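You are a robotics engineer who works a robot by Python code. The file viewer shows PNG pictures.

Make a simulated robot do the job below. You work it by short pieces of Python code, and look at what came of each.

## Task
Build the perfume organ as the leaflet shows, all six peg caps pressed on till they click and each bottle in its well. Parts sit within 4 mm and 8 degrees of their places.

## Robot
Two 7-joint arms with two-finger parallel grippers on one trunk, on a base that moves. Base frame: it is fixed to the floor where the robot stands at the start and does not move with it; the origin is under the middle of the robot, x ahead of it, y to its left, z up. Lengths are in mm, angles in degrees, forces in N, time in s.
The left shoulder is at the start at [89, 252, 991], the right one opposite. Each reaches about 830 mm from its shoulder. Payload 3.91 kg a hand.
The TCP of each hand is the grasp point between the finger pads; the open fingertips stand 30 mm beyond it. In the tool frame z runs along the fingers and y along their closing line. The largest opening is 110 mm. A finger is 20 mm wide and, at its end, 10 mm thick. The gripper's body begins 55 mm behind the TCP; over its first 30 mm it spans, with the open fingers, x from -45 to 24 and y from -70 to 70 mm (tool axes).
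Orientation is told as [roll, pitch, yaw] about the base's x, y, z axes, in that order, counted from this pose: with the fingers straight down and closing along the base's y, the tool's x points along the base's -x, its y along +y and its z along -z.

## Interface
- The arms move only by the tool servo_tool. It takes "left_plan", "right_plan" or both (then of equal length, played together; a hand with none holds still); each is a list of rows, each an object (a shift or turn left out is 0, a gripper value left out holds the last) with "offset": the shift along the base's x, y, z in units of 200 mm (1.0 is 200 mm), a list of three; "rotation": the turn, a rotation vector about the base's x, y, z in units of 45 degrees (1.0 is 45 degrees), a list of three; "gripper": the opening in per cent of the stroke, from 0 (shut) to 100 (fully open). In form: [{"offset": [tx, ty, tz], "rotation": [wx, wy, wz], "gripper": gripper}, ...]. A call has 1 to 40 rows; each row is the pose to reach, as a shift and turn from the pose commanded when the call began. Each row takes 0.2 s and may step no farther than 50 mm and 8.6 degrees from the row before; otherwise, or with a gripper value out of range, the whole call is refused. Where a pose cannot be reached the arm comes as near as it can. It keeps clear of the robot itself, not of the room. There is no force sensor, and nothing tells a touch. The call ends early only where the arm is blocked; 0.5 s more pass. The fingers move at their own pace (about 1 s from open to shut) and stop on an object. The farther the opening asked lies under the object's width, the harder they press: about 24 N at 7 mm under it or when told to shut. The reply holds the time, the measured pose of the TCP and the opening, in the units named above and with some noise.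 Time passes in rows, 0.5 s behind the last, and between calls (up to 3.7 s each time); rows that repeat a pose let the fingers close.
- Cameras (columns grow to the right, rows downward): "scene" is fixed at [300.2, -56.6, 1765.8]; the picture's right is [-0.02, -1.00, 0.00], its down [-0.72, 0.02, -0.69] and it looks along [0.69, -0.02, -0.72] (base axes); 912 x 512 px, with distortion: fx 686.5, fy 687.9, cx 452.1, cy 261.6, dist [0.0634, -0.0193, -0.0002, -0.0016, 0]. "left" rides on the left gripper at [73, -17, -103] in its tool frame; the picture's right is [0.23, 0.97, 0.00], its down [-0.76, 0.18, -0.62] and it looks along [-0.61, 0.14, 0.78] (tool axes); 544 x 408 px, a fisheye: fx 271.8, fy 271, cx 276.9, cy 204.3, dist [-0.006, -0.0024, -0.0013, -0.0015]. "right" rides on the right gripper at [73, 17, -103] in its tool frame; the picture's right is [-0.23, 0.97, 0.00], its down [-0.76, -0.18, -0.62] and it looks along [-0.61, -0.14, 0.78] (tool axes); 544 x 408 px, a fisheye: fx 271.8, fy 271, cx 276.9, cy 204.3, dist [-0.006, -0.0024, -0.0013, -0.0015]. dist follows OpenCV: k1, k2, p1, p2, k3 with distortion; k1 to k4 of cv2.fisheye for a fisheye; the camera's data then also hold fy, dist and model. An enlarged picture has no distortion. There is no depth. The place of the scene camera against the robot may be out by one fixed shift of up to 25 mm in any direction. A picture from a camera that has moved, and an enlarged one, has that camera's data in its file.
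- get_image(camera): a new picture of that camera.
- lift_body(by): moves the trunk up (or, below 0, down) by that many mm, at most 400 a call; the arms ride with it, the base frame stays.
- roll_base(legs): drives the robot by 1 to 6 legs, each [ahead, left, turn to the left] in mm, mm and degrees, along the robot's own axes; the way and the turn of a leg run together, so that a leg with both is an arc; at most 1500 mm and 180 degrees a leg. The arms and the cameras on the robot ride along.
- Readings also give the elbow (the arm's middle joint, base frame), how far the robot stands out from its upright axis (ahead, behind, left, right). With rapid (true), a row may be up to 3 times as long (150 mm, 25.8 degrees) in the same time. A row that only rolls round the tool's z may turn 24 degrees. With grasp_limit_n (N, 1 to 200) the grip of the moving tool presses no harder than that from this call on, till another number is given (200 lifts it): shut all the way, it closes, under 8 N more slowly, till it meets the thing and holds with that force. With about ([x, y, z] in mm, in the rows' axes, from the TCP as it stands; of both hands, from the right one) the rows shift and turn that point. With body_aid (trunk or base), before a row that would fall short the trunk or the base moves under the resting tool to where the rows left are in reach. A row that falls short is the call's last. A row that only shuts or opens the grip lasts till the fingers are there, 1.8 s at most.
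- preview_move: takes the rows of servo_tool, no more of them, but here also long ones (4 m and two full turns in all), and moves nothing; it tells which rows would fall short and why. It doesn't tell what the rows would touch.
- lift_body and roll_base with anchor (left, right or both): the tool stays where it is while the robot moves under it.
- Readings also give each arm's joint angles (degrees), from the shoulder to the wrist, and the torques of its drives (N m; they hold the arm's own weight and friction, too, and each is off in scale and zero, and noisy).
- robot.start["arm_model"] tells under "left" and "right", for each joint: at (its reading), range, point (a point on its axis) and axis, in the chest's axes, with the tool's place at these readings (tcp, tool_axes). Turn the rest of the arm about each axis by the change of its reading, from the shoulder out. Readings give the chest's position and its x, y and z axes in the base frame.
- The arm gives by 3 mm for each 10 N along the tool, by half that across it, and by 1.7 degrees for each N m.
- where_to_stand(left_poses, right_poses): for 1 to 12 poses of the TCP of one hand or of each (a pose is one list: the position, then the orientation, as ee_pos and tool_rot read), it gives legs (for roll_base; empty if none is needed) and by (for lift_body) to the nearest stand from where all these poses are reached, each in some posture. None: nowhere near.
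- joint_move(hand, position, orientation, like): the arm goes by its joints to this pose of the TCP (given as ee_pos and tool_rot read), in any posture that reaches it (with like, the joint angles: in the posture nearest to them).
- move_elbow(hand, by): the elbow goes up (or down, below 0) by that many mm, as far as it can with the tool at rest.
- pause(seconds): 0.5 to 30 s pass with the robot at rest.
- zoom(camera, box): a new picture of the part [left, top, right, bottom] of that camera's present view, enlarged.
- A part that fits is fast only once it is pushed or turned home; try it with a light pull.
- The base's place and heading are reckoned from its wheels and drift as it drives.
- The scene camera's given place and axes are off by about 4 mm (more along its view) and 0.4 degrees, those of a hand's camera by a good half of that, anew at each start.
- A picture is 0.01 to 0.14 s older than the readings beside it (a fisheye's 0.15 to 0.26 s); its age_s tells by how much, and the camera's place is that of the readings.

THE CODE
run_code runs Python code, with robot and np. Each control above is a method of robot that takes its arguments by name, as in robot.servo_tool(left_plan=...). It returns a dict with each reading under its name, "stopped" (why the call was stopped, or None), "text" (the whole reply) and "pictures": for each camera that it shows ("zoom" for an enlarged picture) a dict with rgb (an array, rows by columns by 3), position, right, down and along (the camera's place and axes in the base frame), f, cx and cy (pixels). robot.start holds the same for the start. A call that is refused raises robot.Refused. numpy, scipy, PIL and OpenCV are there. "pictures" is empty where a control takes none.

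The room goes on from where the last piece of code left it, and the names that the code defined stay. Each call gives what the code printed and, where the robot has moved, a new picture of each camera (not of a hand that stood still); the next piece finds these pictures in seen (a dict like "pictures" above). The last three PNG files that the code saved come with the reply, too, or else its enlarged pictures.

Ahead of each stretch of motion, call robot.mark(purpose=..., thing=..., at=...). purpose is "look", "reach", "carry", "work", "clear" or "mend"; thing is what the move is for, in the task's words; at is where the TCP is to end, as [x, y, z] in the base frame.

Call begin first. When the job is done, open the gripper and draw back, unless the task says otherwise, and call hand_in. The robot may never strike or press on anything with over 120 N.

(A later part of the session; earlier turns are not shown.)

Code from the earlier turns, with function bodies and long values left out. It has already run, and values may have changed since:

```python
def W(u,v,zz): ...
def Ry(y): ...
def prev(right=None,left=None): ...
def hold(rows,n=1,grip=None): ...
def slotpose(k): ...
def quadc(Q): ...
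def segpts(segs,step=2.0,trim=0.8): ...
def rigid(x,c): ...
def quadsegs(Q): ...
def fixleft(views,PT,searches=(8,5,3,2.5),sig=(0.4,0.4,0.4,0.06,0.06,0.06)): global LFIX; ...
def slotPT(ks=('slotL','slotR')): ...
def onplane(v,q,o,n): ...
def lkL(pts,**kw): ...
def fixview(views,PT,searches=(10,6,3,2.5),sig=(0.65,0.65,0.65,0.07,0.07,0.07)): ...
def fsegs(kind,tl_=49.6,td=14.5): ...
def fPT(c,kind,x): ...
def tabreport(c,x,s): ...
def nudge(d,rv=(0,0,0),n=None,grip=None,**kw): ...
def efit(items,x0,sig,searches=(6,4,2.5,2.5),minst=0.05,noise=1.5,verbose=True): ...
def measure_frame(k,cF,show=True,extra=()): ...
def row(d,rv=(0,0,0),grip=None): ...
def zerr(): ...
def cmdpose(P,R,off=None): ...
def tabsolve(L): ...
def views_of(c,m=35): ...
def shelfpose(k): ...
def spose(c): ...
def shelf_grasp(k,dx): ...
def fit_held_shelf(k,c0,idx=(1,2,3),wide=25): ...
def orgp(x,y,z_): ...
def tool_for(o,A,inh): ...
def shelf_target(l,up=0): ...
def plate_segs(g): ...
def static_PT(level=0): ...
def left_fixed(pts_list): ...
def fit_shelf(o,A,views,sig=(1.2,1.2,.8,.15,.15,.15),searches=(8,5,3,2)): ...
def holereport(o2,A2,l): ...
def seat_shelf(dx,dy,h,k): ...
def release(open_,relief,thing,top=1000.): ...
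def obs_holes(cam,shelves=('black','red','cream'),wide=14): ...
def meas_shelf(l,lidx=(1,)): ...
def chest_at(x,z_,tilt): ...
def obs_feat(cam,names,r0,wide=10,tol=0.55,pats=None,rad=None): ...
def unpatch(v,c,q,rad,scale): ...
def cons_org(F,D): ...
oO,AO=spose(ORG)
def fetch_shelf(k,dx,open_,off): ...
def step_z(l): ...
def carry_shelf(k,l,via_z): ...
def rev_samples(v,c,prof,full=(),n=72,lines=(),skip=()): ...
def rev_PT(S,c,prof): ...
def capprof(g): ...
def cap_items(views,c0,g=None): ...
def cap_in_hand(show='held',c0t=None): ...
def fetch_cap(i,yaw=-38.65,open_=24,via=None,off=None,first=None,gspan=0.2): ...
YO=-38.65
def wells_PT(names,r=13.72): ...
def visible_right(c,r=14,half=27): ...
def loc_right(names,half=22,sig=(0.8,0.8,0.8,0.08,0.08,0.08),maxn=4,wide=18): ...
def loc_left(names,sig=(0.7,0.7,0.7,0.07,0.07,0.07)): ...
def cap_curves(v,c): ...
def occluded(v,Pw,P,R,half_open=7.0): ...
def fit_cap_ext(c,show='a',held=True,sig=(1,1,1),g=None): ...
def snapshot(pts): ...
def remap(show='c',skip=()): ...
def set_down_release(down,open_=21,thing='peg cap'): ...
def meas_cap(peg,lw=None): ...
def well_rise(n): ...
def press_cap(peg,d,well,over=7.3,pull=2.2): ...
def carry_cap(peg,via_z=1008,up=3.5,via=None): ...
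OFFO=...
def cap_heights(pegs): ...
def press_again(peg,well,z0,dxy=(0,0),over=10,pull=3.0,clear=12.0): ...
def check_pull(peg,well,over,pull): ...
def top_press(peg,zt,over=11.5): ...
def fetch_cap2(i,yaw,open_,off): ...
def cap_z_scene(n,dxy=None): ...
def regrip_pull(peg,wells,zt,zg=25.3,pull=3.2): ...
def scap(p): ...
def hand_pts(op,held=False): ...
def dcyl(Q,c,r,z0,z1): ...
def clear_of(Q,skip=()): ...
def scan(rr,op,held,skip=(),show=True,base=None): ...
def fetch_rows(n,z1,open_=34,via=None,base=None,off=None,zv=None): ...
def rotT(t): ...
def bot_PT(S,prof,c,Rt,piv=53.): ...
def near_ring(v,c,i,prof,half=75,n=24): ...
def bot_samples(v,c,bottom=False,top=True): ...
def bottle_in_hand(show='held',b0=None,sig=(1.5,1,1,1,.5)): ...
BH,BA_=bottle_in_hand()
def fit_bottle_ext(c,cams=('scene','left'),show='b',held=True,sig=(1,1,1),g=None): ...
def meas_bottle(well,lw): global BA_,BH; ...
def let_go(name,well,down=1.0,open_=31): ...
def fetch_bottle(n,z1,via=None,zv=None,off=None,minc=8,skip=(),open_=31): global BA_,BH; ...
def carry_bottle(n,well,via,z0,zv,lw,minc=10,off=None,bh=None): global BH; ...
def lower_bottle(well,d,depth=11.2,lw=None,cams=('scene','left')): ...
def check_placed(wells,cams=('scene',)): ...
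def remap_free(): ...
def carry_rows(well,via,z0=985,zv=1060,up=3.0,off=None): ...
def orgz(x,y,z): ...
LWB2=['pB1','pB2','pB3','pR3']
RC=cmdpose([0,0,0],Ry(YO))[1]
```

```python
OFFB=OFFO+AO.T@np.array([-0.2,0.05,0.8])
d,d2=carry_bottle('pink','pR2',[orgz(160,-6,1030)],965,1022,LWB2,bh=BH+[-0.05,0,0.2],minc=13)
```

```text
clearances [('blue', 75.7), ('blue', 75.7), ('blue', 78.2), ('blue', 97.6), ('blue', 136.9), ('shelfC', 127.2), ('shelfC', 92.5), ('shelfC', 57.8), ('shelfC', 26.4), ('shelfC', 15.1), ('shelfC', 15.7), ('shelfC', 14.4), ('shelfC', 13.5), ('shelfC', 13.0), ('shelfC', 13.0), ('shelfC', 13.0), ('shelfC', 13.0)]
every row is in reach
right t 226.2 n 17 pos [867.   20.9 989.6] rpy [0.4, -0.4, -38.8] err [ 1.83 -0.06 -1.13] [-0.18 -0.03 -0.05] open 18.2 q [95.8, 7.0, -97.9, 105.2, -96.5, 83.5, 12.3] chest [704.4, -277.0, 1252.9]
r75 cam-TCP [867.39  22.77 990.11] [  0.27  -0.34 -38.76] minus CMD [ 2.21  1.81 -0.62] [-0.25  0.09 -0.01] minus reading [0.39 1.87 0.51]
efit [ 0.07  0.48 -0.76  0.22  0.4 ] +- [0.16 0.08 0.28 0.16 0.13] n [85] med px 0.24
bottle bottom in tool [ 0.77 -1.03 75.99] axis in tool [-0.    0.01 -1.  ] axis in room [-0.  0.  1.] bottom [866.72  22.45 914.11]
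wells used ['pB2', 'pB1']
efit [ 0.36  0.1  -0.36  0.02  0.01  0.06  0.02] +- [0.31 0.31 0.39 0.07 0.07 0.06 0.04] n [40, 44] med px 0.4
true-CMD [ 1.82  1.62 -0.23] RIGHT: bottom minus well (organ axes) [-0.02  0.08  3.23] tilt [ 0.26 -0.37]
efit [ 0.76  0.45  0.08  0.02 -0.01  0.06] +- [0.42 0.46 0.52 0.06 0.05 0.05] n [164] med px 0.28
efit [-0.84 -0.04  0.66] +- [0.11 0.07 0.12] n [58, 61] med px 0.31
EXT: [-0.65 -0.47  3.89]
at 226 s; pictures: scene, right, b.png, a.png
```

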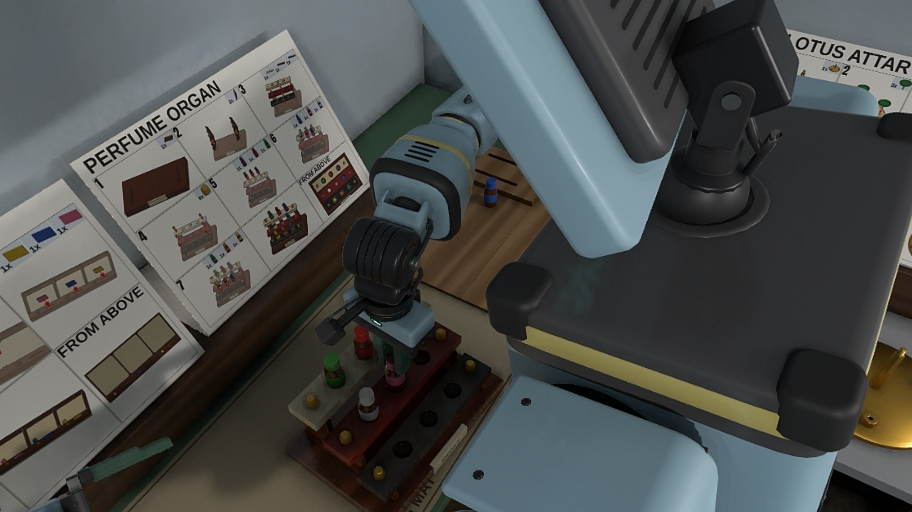

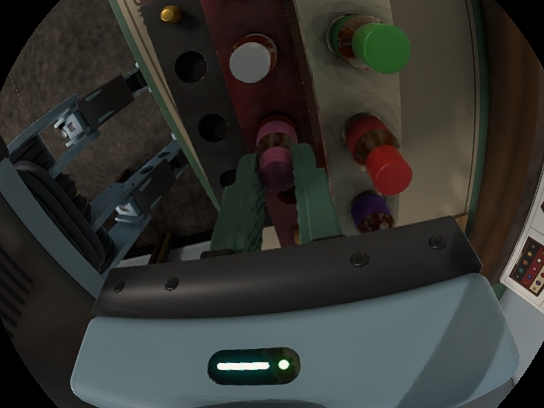

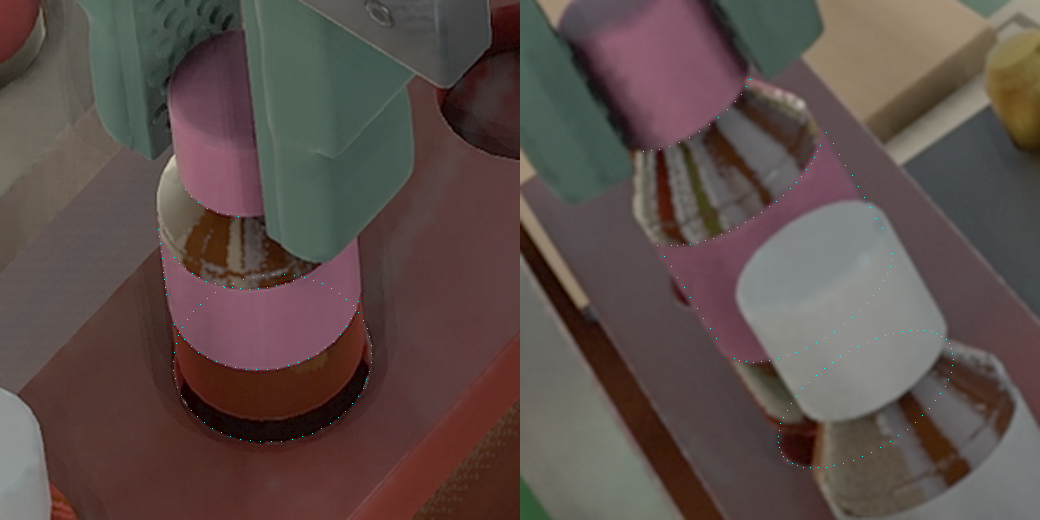

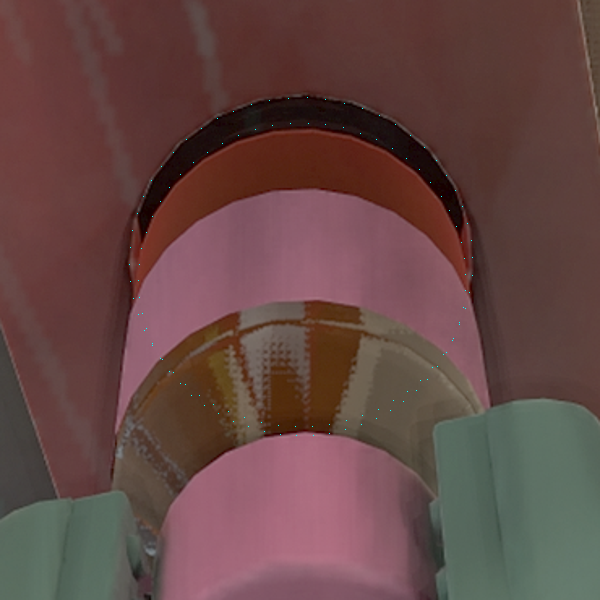

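```python
e,lag=lower_bottle('pR2',AO.T@np.array([-0.2,0.0,3.7]),depth=11.0,lw=LWB2)
```

```text
efit [ 0.95  0.19  0.08  0.01 -0.01  0.05] +- [0.42 0.45 0.51 0.05 0.05 0.05] n [168] med px 0.28
efit [ 0.04 -0.24 -0.02] +- [0.11 0.07 0.13] n [55, 67] med px 0.3
lag -0.028550637168564208 bottom minus well [  0.18  -0.16 -10.92]
at 228 s; pictures: scene, right, b.png
```

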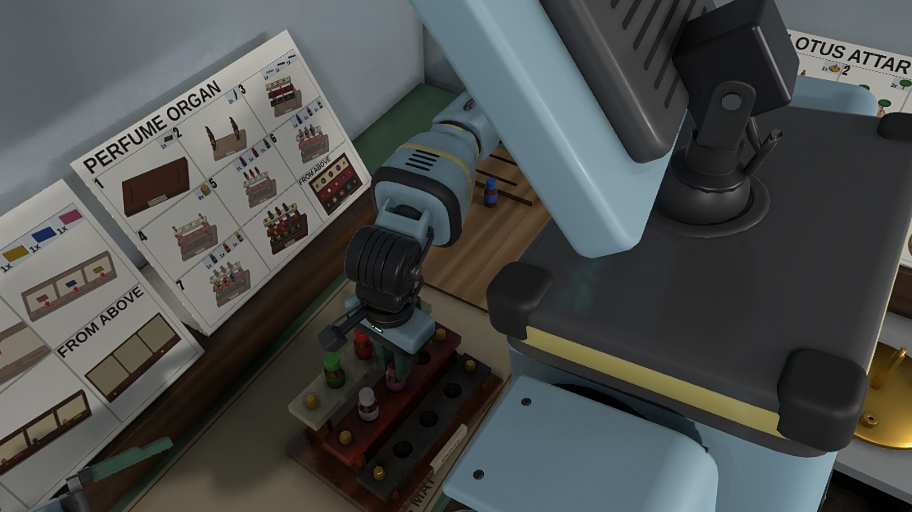

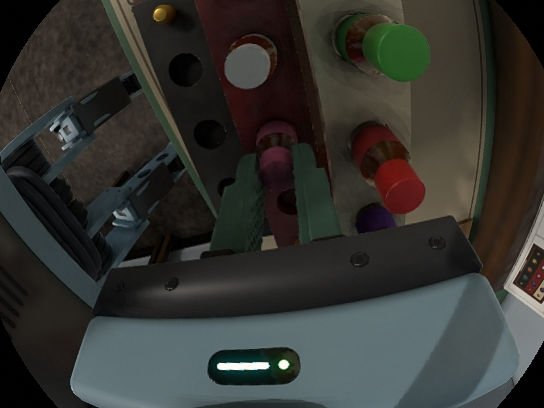

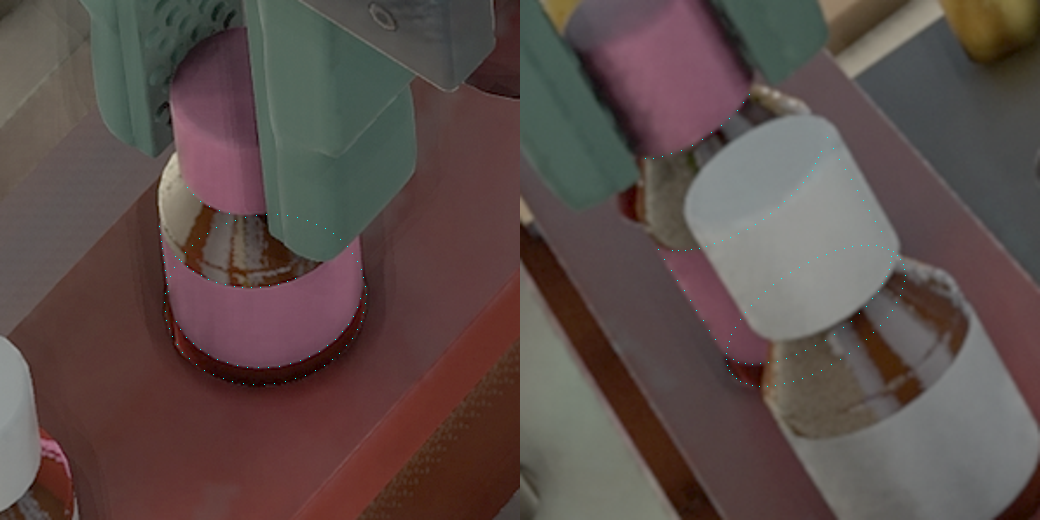

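```python
let_go('pink','pR2',down=0.2,open_=27)
fetch_bottle('blue',1046,via=[(orgz(140,20,1038),RC)],minc=4.5,off=np.array([1.8,0.7,-0.6]),open_=30,skip=('C',))
remap_free();check_placed(['pR1','pR2'])
```

```text
clearances [('pink', 6.6), ('pink', 6.6), ('red', 17.6), ('purple', 19.6), ('purple', 17.4), ('purple', 36.9), ('gR2', 49.5), ('gR2', 77.9), ('gR2', 113.9), ('gR2', 141.6), ('gR2', 158.4), ('gR2', 184.5), ('teal', 184.2), ('yellow', 157.7), ('yellow', 136.3), ('yellow', 122.8), ('yellow', 113.6), ('yellow', 110.3), ('yellow', 110.3)]
every row is in reach
right t 232.8 n 19 pos [1342.9 -155.2  902.5] rpy [0.1, -0.1, -38.8] err [ 2.4  -0.83 -0.82] [-0.08 -0.09 -0.05] open 18.3 q [87.4, 62.5, -100.4, 84.3, -94.0, 68.3, -63.5] chest [704.9, -277.2, 1253.9]
r77 cam-TCP [1342.81 -154.47  901.89] [  0.2   -0.08 -38.69] minus CMD [ 2.32 -0.1  -1.43] [ 0.01 -0.13  0.06] minus reading [-0.09  0.73 -0.61]
efit [ 0.92 -0.11 -0.4   0.13 -0.49] +- [0.16 0.08 0.28 0.16 0.14] n [83] med px 0.23
bottle bottom in tool [ 1.03 -0.36 76.1 ] axis in tool [-0.   -0.01 -1.  ] axis in room [-0.01 -0.01  1.  ] bottom [1342.03 -153.96  825.78]
moved {'pB1': [0.0, -0.0], 'pB2': [-0.0, 0.0], 'pB3': [0.0, -0.0], 'pR3': [-0.0, -0.0]}
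pR1 side 0.32 depth 10.78 tilt [-0.01  0.15]
pR2 side 0.28 depth 10.82 tilt [0.02 0.08]
at 233 s; pictures: scene, right, held.png, b.png
```

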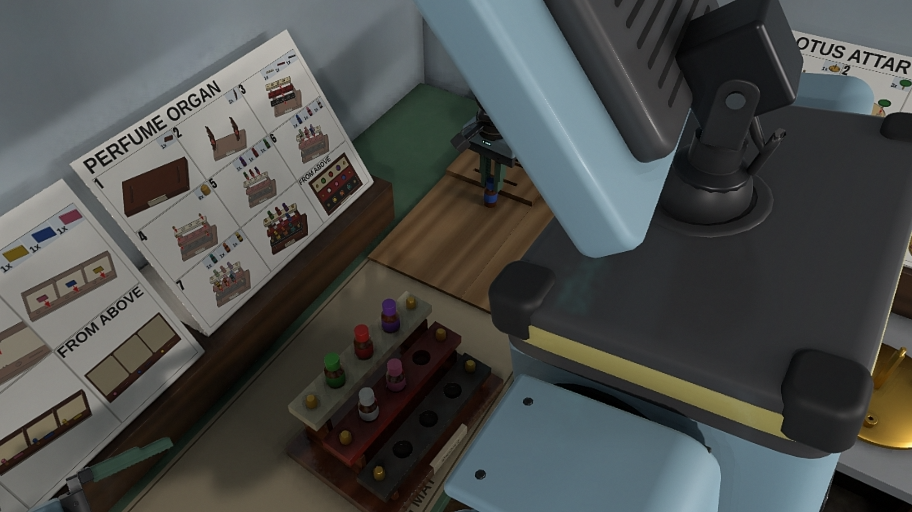

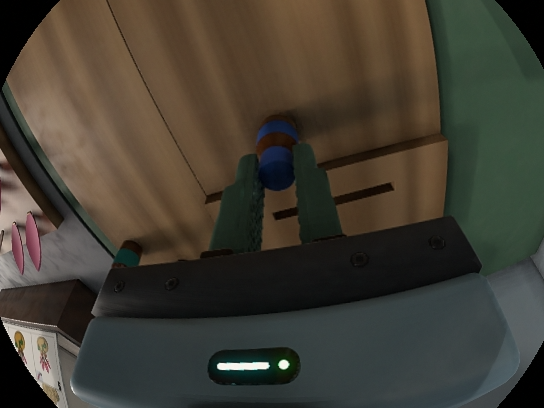

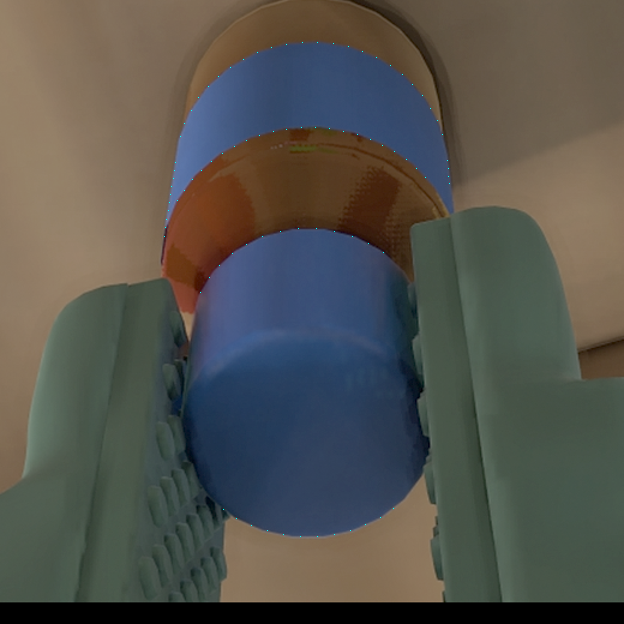

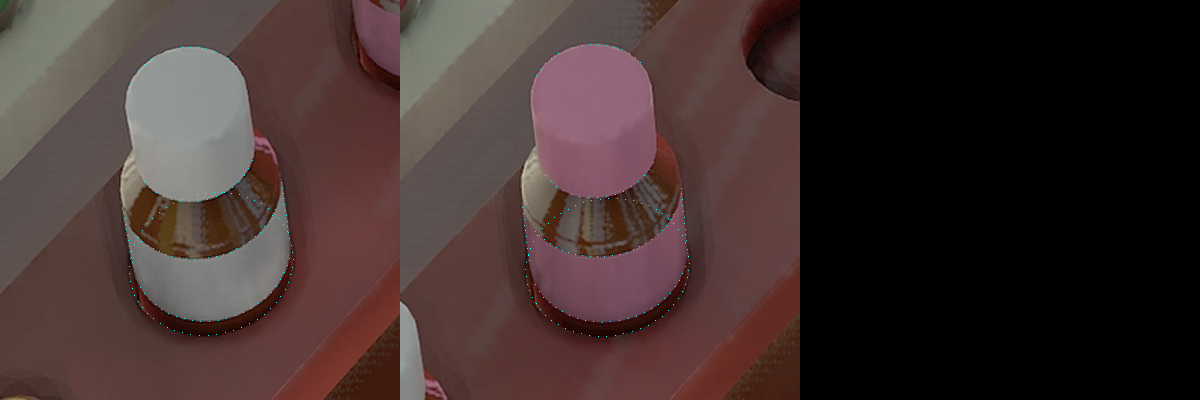

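```python
LWB3=['pB1','pB2','pB3']
d,d2=carry_bottle('blue','pR3',[orgz(175,-3,1032)],965,1026,LWB3,bh=BH+[0,0,0.1],minc=12)
```

```text
clearances [('yellow', 111.9), ('yellow', 119.8), ('yellow', 137.0), ('yellow', 149.3), ('yellow', 179.1), ('shelfC', 188.5), ('gR2', 167.9), ('shelfC', 142.7), ('shelfC', 104.5), ('shelfC', 67.1), ('shelfC', 32.7), ('shelfC', 16.5), ('shelfC', 15.2), ('shelfC', 14.0), ('shelfC', 13.8), ('shelfC', 13.7), ('shelfC', 13.7), ('shelfC', 13.7)]
every row is in reach
right t 236.6 n 18 pos [914.3 -14.9 989.4] rpy [-0.4, -0.2, -38.8] err [ 2.91  0.57 -0.79] [-0.07 -0.07 -0.05] open 18.3 q [95.2, 17.6, -98.1, 114.2, -97.6, 83.4, 10.8] chest [704.5, -277.0, 1253.1]
r78 cam-TCP [913.82 -14.95 989.58] [ -0.33  -0.19 -38.85] minus CMD [ 2.43  0.51 -0.61] [-0.01 -0.1  -0.1 ] minus reading [-0.48 -0.05  0.18]
efit [ 0.1  -0.35 -0.44  0.05 -0.44] +- [0.18 0.08 0.34 0.16 0.14] n [87] med px 0.28
bottle bottom in tool [ 1.18 -0.3  75.76] axis in tool [-0.   -0.01 -1.  ] axis in room [-0.  0.  1.] bottom [912.63 -14.94 913.82]
wells used ['pB3', 'pB2']
efit [-0.13 -0.27 -0.64  0.    0.02 -0.01  0.  ] +- [0.31 0.3  0.37 0.07 0.07 0.06 0.04] n [41, 45] med px 0.4
true-CMD [2.6  0.78 0.05] RIGHT: bottom minus well (organ axes) [1.25 0.32 3.19] tilt [-0.32 -0.2 ]
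efit [ 0.78  0.43  0.02  0.02 -0.01  0.06] +- [0.44 0.47 0.53 0.06 0.06 0.05] n [144] med px 0.24
efit [-1.58  0.21  1.21] +- [0.13 0.08 0.13] n [61, 52] med px 0.22
EXT: [-0.12 -0.5   4.4 ]
at 237 s; pictures: scene, right, b.png, a.png
```

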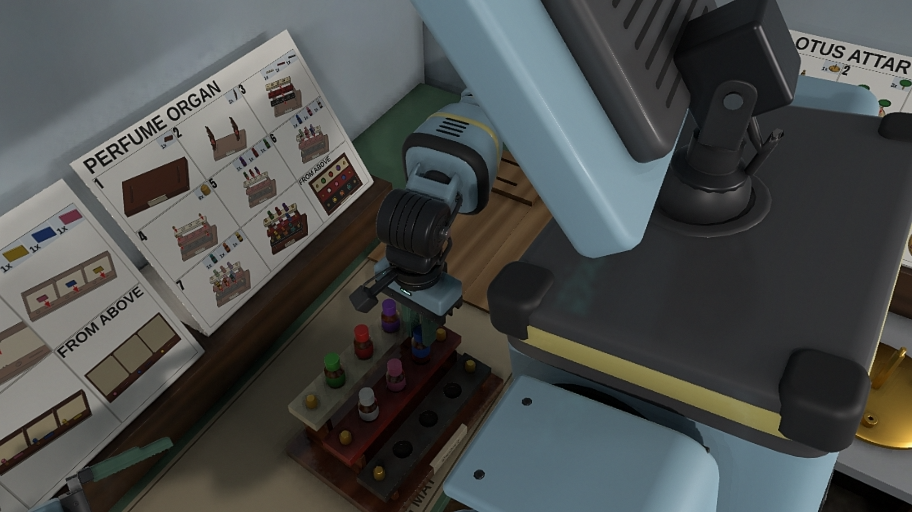

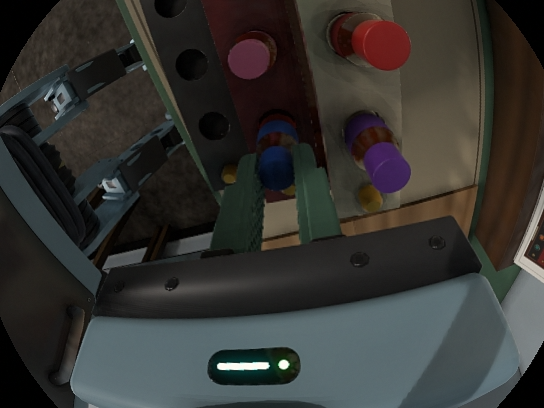

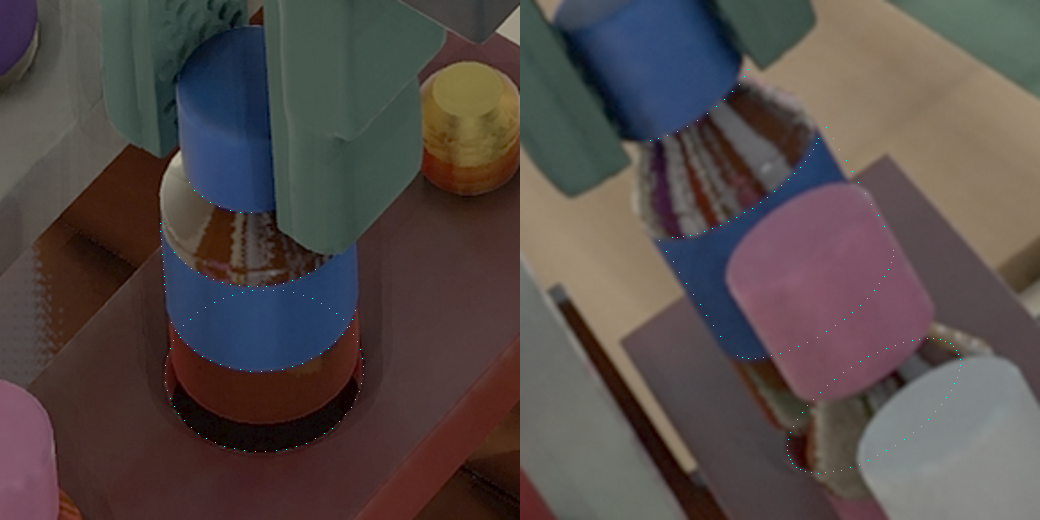

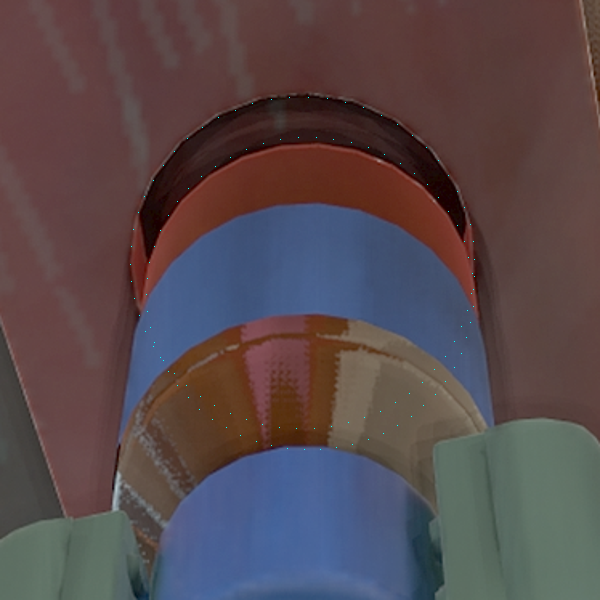

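```python
e,lag=lower_bottle('pR3',AO.T@np.array([0.5,0.0,4.1]),depth=11.0,lw=LWB3)
```

```text
efit [ 0.89  0.24  0.2   0.01 -0.02  0.06] +- [0.44 0.47 0.53 0.06 0.06 0.05] n [144] med px 0.22
efit [-0.25  0.11  0.07] +- [0.13 0.07 0.15] n [62, 42] med px 0.18
lag 1.1377252196493828 bottom minus well [ -0.26  -0.07 -10.83]
at 238 s; pictures: scene, right, b.png
```

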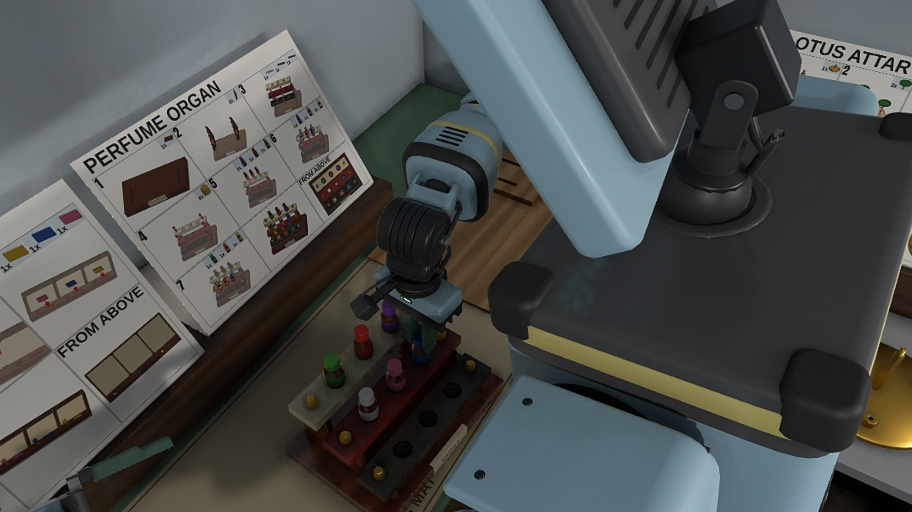

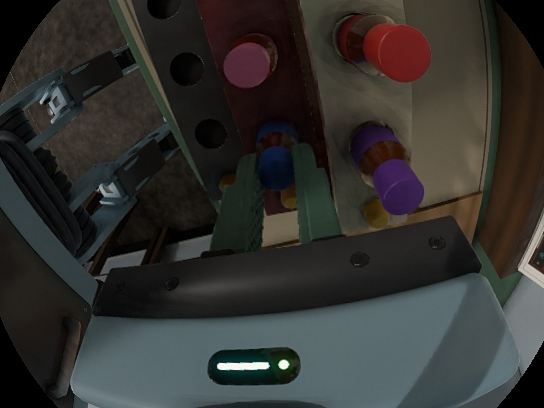

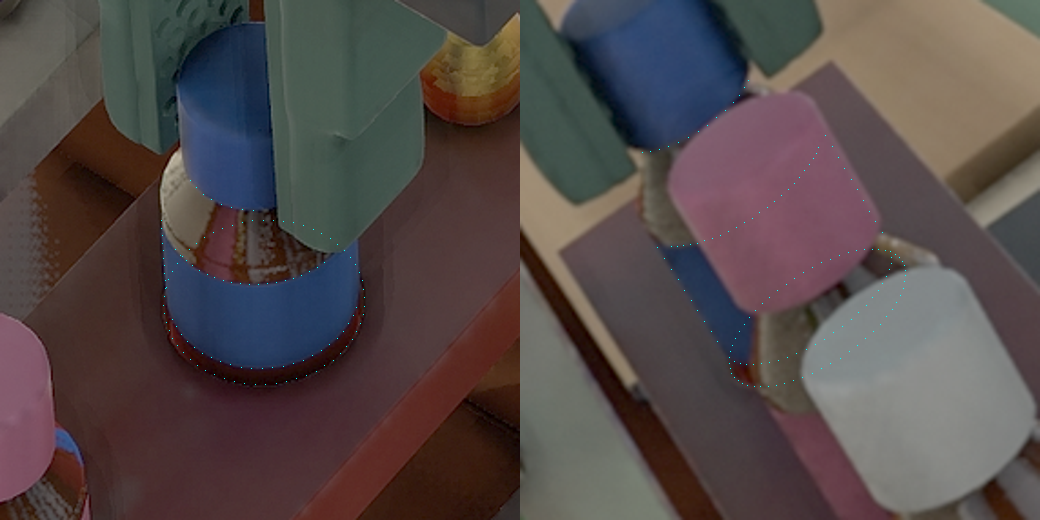

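```python
let_go('blue','pR3',down=0.0,open_=27)
fetch_bottle('yellow',1025,via=[(W(-110,135,1018),RC)],minc=4.5,off=np.array([2.3,1.3,-1.0]),open_=30,skip=('C',))
remap_free();check_placed(['pR1','pR2','pR3'])
```

```text
clearances [('blue', 6.6), ('blue', 6.7), ('purple', 14.9), ('gR2', 29.7), ('gR2', 41.1), ('gR2', 78.7), ('gR2', 121.7), ('gR2', 148.7), ('gR2', 172.2), ('teal', 163.4), ('teal', 124.5), ('teal', 91.7), ('orange', 65.2), ('orange', 40.8), ('orange', 30.7), ('orange', 15.5), ('orange', 14.5), ('orange', 12.6), ('orange', 12.6)]
every row is in reach
right t 243.1 n 19 pos [1398.9 -305.6  901.7] rpy [0.1, -0.4, -38.8] err [ 2.48  0.21 -2.02] [-0.27 -0.32 -0.05] open 18.2 q [91.6, 80.8, -107.9, 85.8, -89.7, 63.6, -81.3] chest [704.7, -277.3, 1253.0]
r80 cam-TCP [1398.82 -304.8   903.27] [  0.2   -0.14 -38.77] minus CMD [ 2.41  1.01 -0.46] [-0.03 -0.18 -0.02] minus reading [-0.08  0.8   1.57]
efit [ 0.28  0.03  0.    0.19 -0.6 ] +- [0.19 0.09 0.34 0.17 0.15] n [83] med px 0.33
bottle bottom in tool [ 0.45 -0.11 76.5 ] axis in tool [-0.   -0.01 -1.  ] axis in room [-0.01 -0.01  1.  ] bottom [1398.7  -304.52  826.77]
moved {'pB1': [0.0, -0.0], 'pB2': [0.0, -0.0], 'pB3': [-0.0, 0.0]}
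pR1 side 0.3 depth 10.79 tilt [-0.01  0.15]
pR2 side 0.26 depth 10.83 tilt [0.01 0.07]
pR3 side -0.05 depth 11.19 tilt [0.  0.2]
at 243 s; pictures: scene, right, held.png, b.png
```

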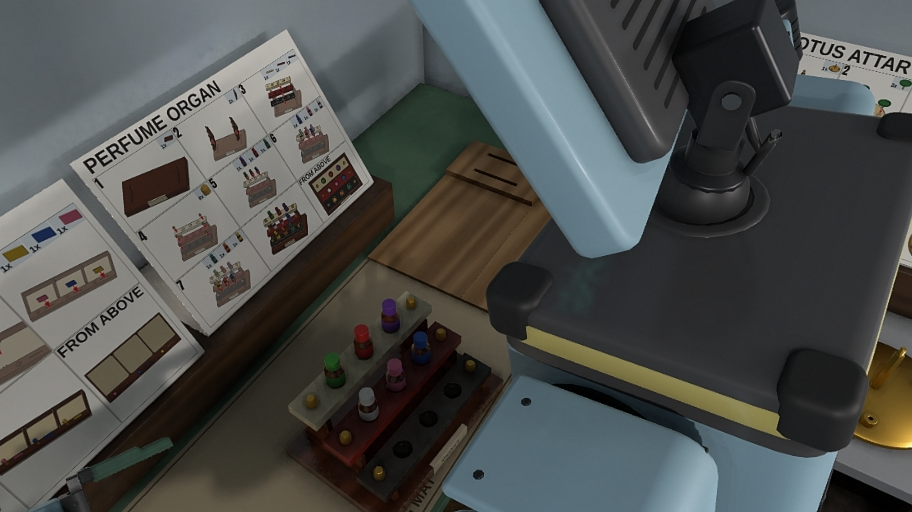

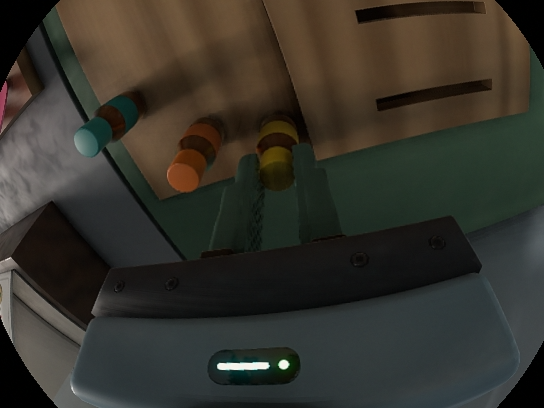

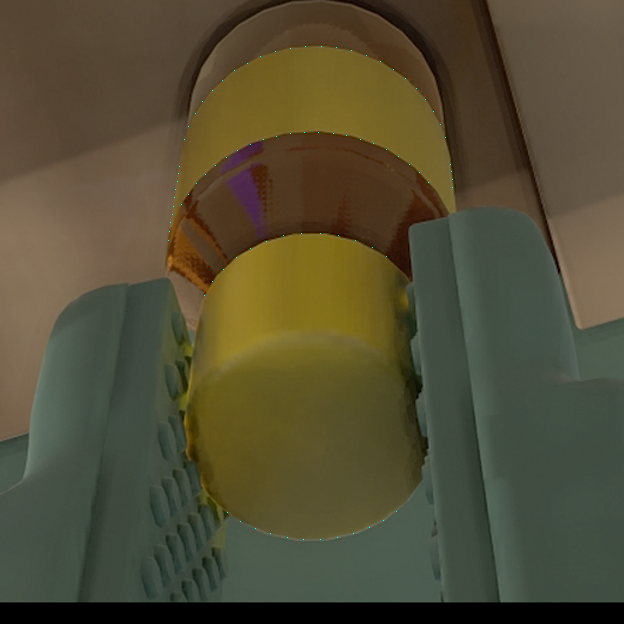

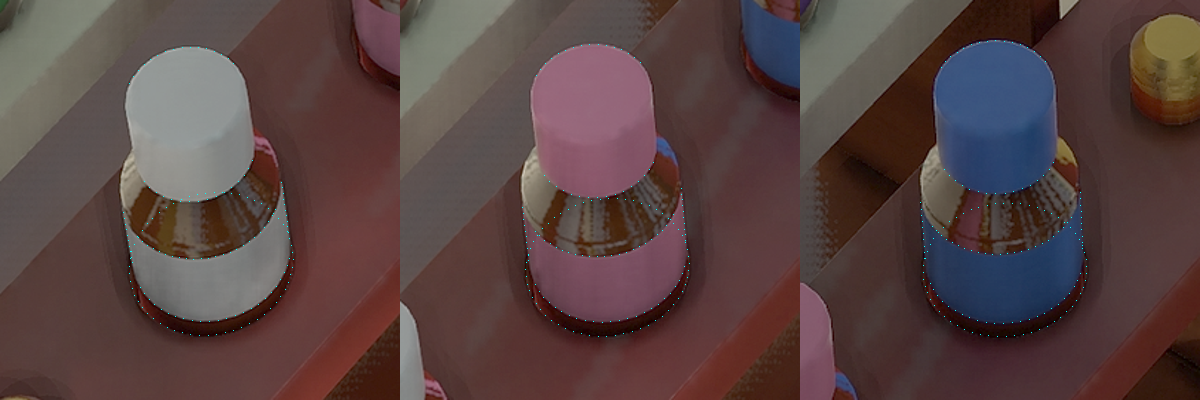

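```python
BH=BH+[0,0,0.0]
rr,T=carry_rows('pB1',[W(-70,128,1015),orgz(125,-60,1003)],z0=990,zv=988)
scan(rr,19.5,True,skip=('yellow','B'));prev(rr)
```

```text
[620.  76.] 912 [311. 140.] ('orange', 19.9)
[620.  76.] 934 [311. 140.] ('orange', 21.3)
[619.  76.] 969 [311. 140.] ('orange', 25.8)
[586.  71.] 992 [278. 139.] ('orange', 28.9)
[541.  65.] 995 [232. 137.] ('orange', 45.0)
[496.  59.] 998 [186. 136.] ('orange', 74.6)
[451.  52.] 1001 [141. 134.] ('teal', 103.0)
[406.  46.] 1004 [ 95. 133.] ('teal', 135.2)
[360.  40.] 1007 [ 50. 132.] ('teal', 173.2)
[315.  33.] 1010 [  4. 130.] ('gR2', 169.6)
[270.  26.] 1013 [-42. 128.] ('shelfC', 127.8)
[227.  10.] 1013 [-86. 117.] ('shelfC', 86.7)
[189. -15.] 1010 [-127.   96.] ('shelfR', 51.3)
[151. -40.] 1006 [-167.   75.] ('shelfR', 21.2)
[109. -56.] 1002 [-211.   64.] ('shelfR', 17.2)
[ 64. -59.] 998 [-256.   66.] ('shelfR', 19.9)
[ 20. -58.] 994 [-300.   71.] ('shelfR', 18.1)
[-17. -58.] 991 [-336.   76.] ('shelfR', 16.8)
[-45. -57.] 989 [-364.   79.] ('shelfR', 16.1)
[-57. -57.] 974 [-376.   81.] ('shelfR', 15.8)
[-58. -57.] 961 [-377.   81.] ('shelfR', 15.7)
[-58. -57.] 956 [-377.   81.] ('shelfR', 15.7)
[-58. -57.] 955 [-377.   81.] ('shelfR', 15.7)
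every row is in reach
at 243 s; pictures: scene
```

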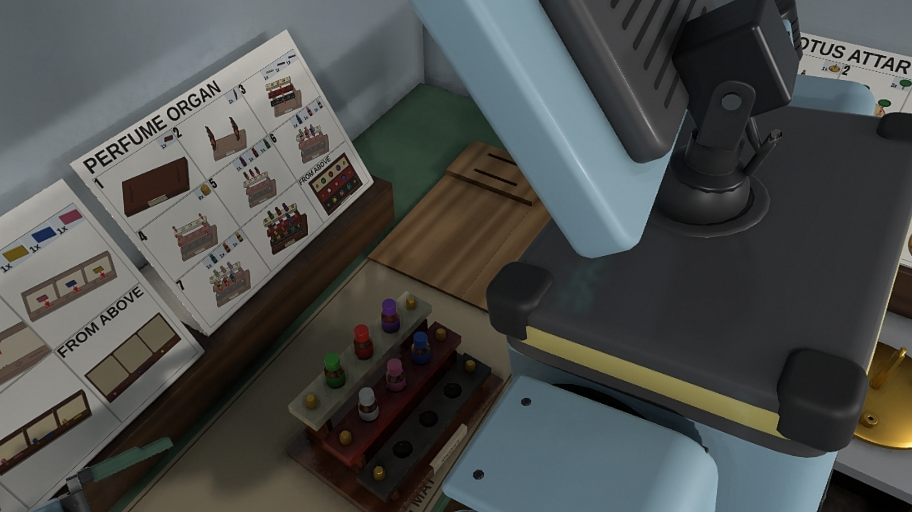

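```python
def safe_loc_left(names):
    try:
        if names: loc_left(names)
    except Exception as ex: print('loc_left failed',ex)
d,d2=carry_bottle('yellow','pB1',[W(-70,128,1015),orgz(130,-60,1003)],990,988,['pB2','pB3'],bh=BH,minc=13)
```

```text
clearances [('orange', 19.9), ('orange', 21.3), ('orange', 25.8), ('orange', 28.9), ('orange', 45.1), ('orange', 74.7), ('teal', 103.1), ('teal', 135.3), ('teal', 173.4), ('gR2', 169.5), ('shelfC', 127.6), ('shelfC', 86.7), ('shelfR', 51.6), ('shelfR', 21.7), ('shelfR', 17.5), ('shelfR', 20.0), ('shelfR', 18.0), ('shelfR', 16.7), ('shelfR', 16.1), ('shelfR', 15.8), ('shelfR', 15.7), ('shelfR', 15.7), ('shelfR', 15.7)]
every row is in reach
right t 248.0 n 23 pos [785.7  11.9 953.5] rpy [-0.2, -0.4, -38.9] err [ 1.19 -1.26 -1.76] [ 0.08 -0.37 -0.15] open 18.2 q [89.7, -4.4, -99.8, 100.7, -101.3, 83.4, 20.1] chest [704.6, -276.6, 1255.0]
r81 cam-TCP [785.72  13.12 955.26] [ -0.45  -0.3  -38.78] minus CMD [ 1.21 -0.03 -0.  ] [-0.05 -0.14 -0.03] minus reading [0.02 1.22 1.76]
efit [ 0.03 -0.57 -0.3   0.12 -0.52] +- [0.16 0.08 0.28 0.16 0.14] n [84] med px 0.2
bottle bottom in tool [ 0.59 -0.21 76.19] axis in tool [-0.   -0.01 -1.  ] axis in room [-0.  0.  1.] bottom [785.06  12.62 879.07]
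wells used []
true-CMD [ 1.21 -0.03 -0.  ] RIGHT: bottom minus well (organ axes) [ 0.72 -1.35  3.  ] tilt [-0.45 -0.3 ]
efit [ 0.58  0.43  0.09  0.02 -0.02  0.05] +- [0.54 0.56 0.54 0.06 0.06 0.06] n [62] med px 0.34
efit [ 0.25  0.98 -0.51] +- [0.09 0.07 0.1 ] n [56, 79] med px 0.3
EXT: [ 0.31 -0.43  2.49]
at 248 s; pictures: scene, right, b.png, a.png
```

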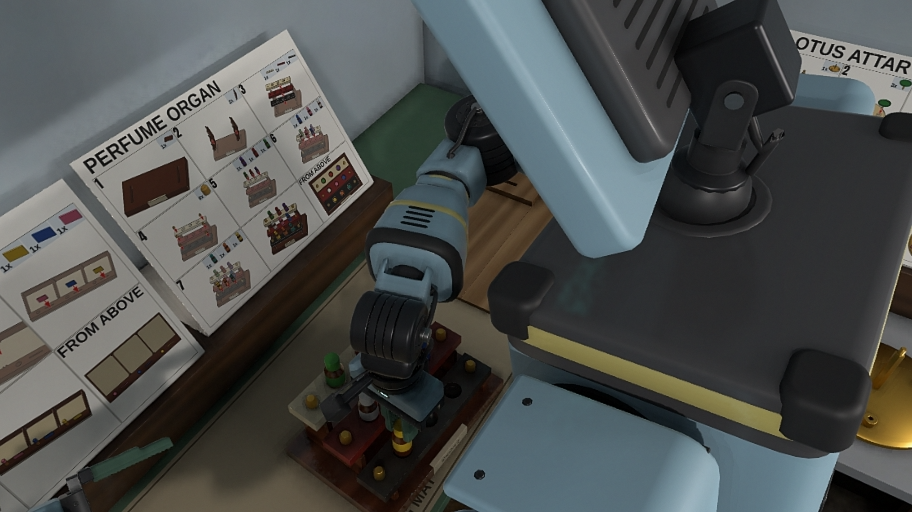

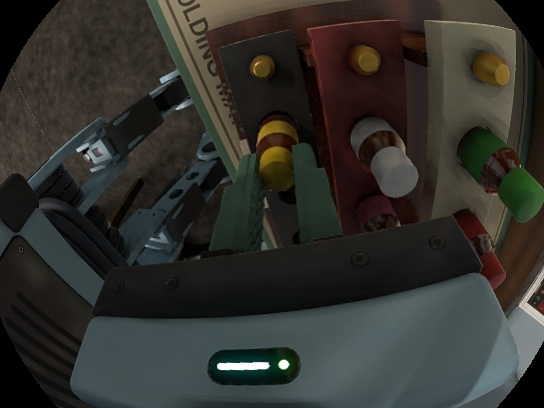

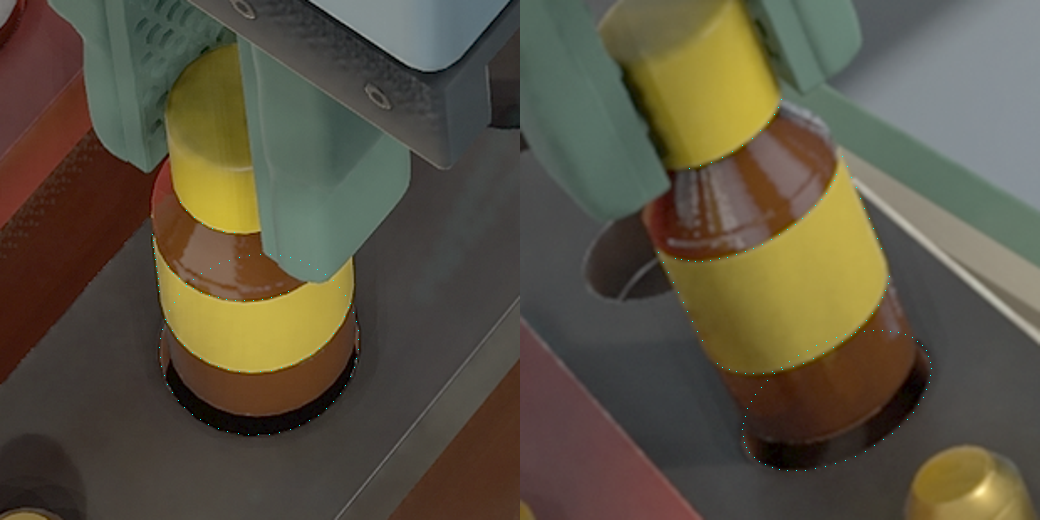

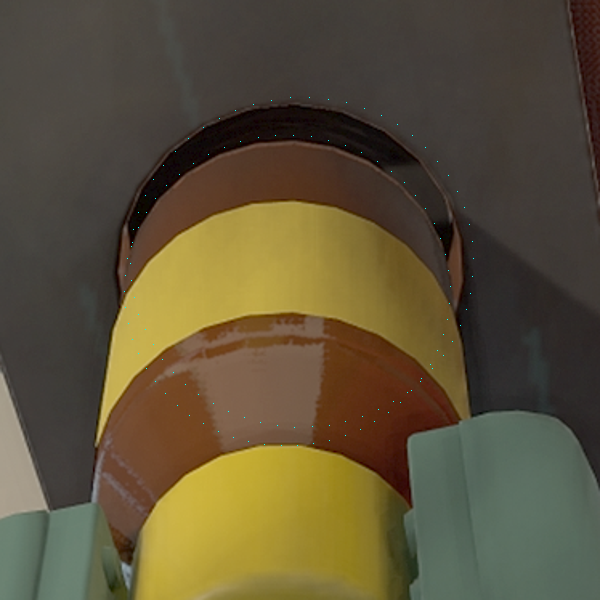

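```python
e,lag=lower_bottle('pB1',AO.T@np.array([0.5,-0.3,2.7]),depth=11.0,lw=['pB2','pB3'])
```

```text
efit [ 0.58  0.41  0.2   0.01 -0.03  0.05] +- [0.55 0.57 0.54 0.06 0.06 0.06] n [60] med px 0.45
efit [0.07 0.73 0.7 ] +- [0.09 0.07 0.11] n [56, 79] med px 0.46
lag 0.7874266849634068 bottom minus well [ -0.4    0.61 -10.2 ]
at 249 s; pictures: scene, right, b.png
```

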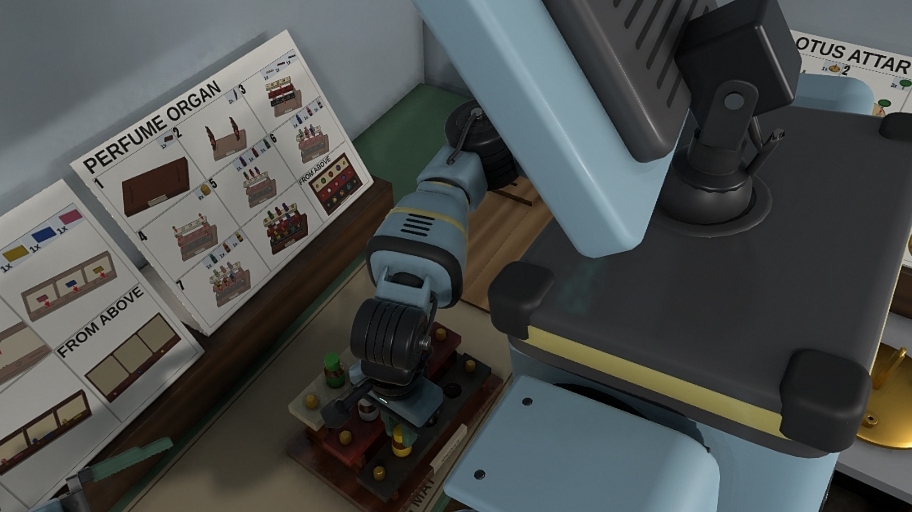

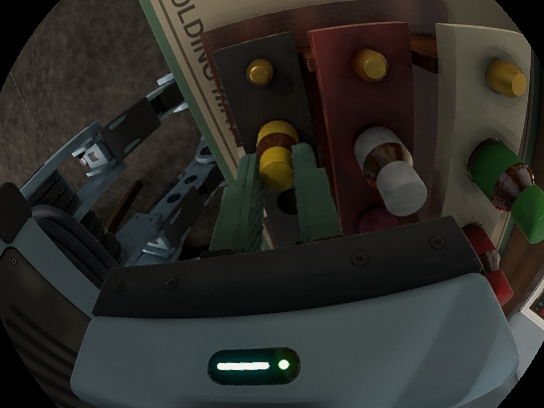

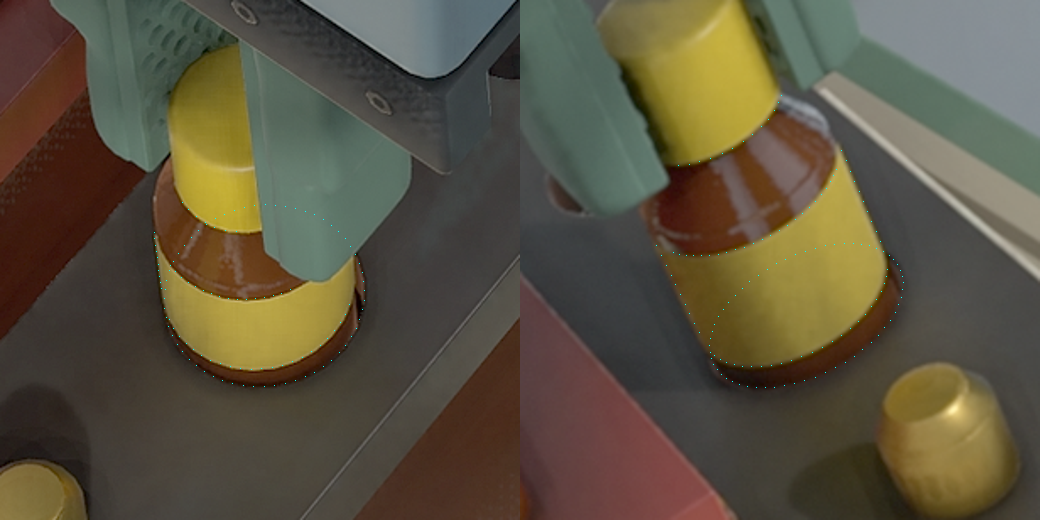

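```python
let_go('yellow','pB1',down=0.3,open_=27)
fetch_bottle('orange',1012,via=[(orgz(120,-28,1015),RC),(W(-50,122,1005),RC)],minc=4.0,off=np.array([2.3,1.5,-0.8]),open_=30,skip=('R',))
remap_free();check_placed(['pB1','pR1','pC1'])
```

```text
clearances [('yellow', 6.4), ('yellow', 6.8), ('white', 20.3), ('pink', 23.9), ('blue', 22.3), ('blue', 21.9), ('blue', 33.0), ('shelfC', 40.8), ('shelfC', 60.7), ('shelfC', 98.7), ('shelfC', 140.7), ('gR2', 164.7), ('teal', 166.3), ('teal', 123.2), ('teal', 82.6), ('teal', 50.5), ('teal', 39.9), ('teal', 34.6), ('teal', 27.6), ('teal', 26.3), ('teal', 24.5), ('teal', 24.5)]
every row is in reach
right t 255.0 n 22 pos [1357.  -338.4  902. ] rpy [0.1, 0.1, -38.9] err [ 1.22 -0.17 -1.52] [ 0.04  0.07 -0.15] open 18.2 q [82.5, 88.8, -100.0, 97.3, -94.1, 62.7, -77.0] chest [704.8, -276.5, 1254.8]
r83 cam-TCP [1357.29 -336.65  903.15] [  0.1    0.21 -38.9 ] minus CMD [ 1.52  1.58 -0.37] [ 0.11  0.15 -0.15] minus reading [0.29 1.75 1.15]
efit [ 0.65 -0.04  0.23 -0.1  -0.95] +- [0.18 0.08 0.3  0.17 0.15] n [83] med px 0.34
bottle bottom in tool [ 0.55  0.14 76.72] axis in tool [ 0.   -0.02 -1.  ] axis in room [-0.01 -0.02  1.  ] bottom [1356.81 -335.91  826.43]
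moved {'pB2': [0.0, -0.0], 'pB3': [-0.0, -0.0]}
pB1 side -0.64 depth 10.3 tilt [-0.01  0.02]
pR1 side 0.3 depth 10.8 tilt [-0.01  0.15]
pC1 side -0.08 depth 10.36 tilt [ 0.05 -0.25]
at 255 s; pictures: scene, right, held.png, b.png
```

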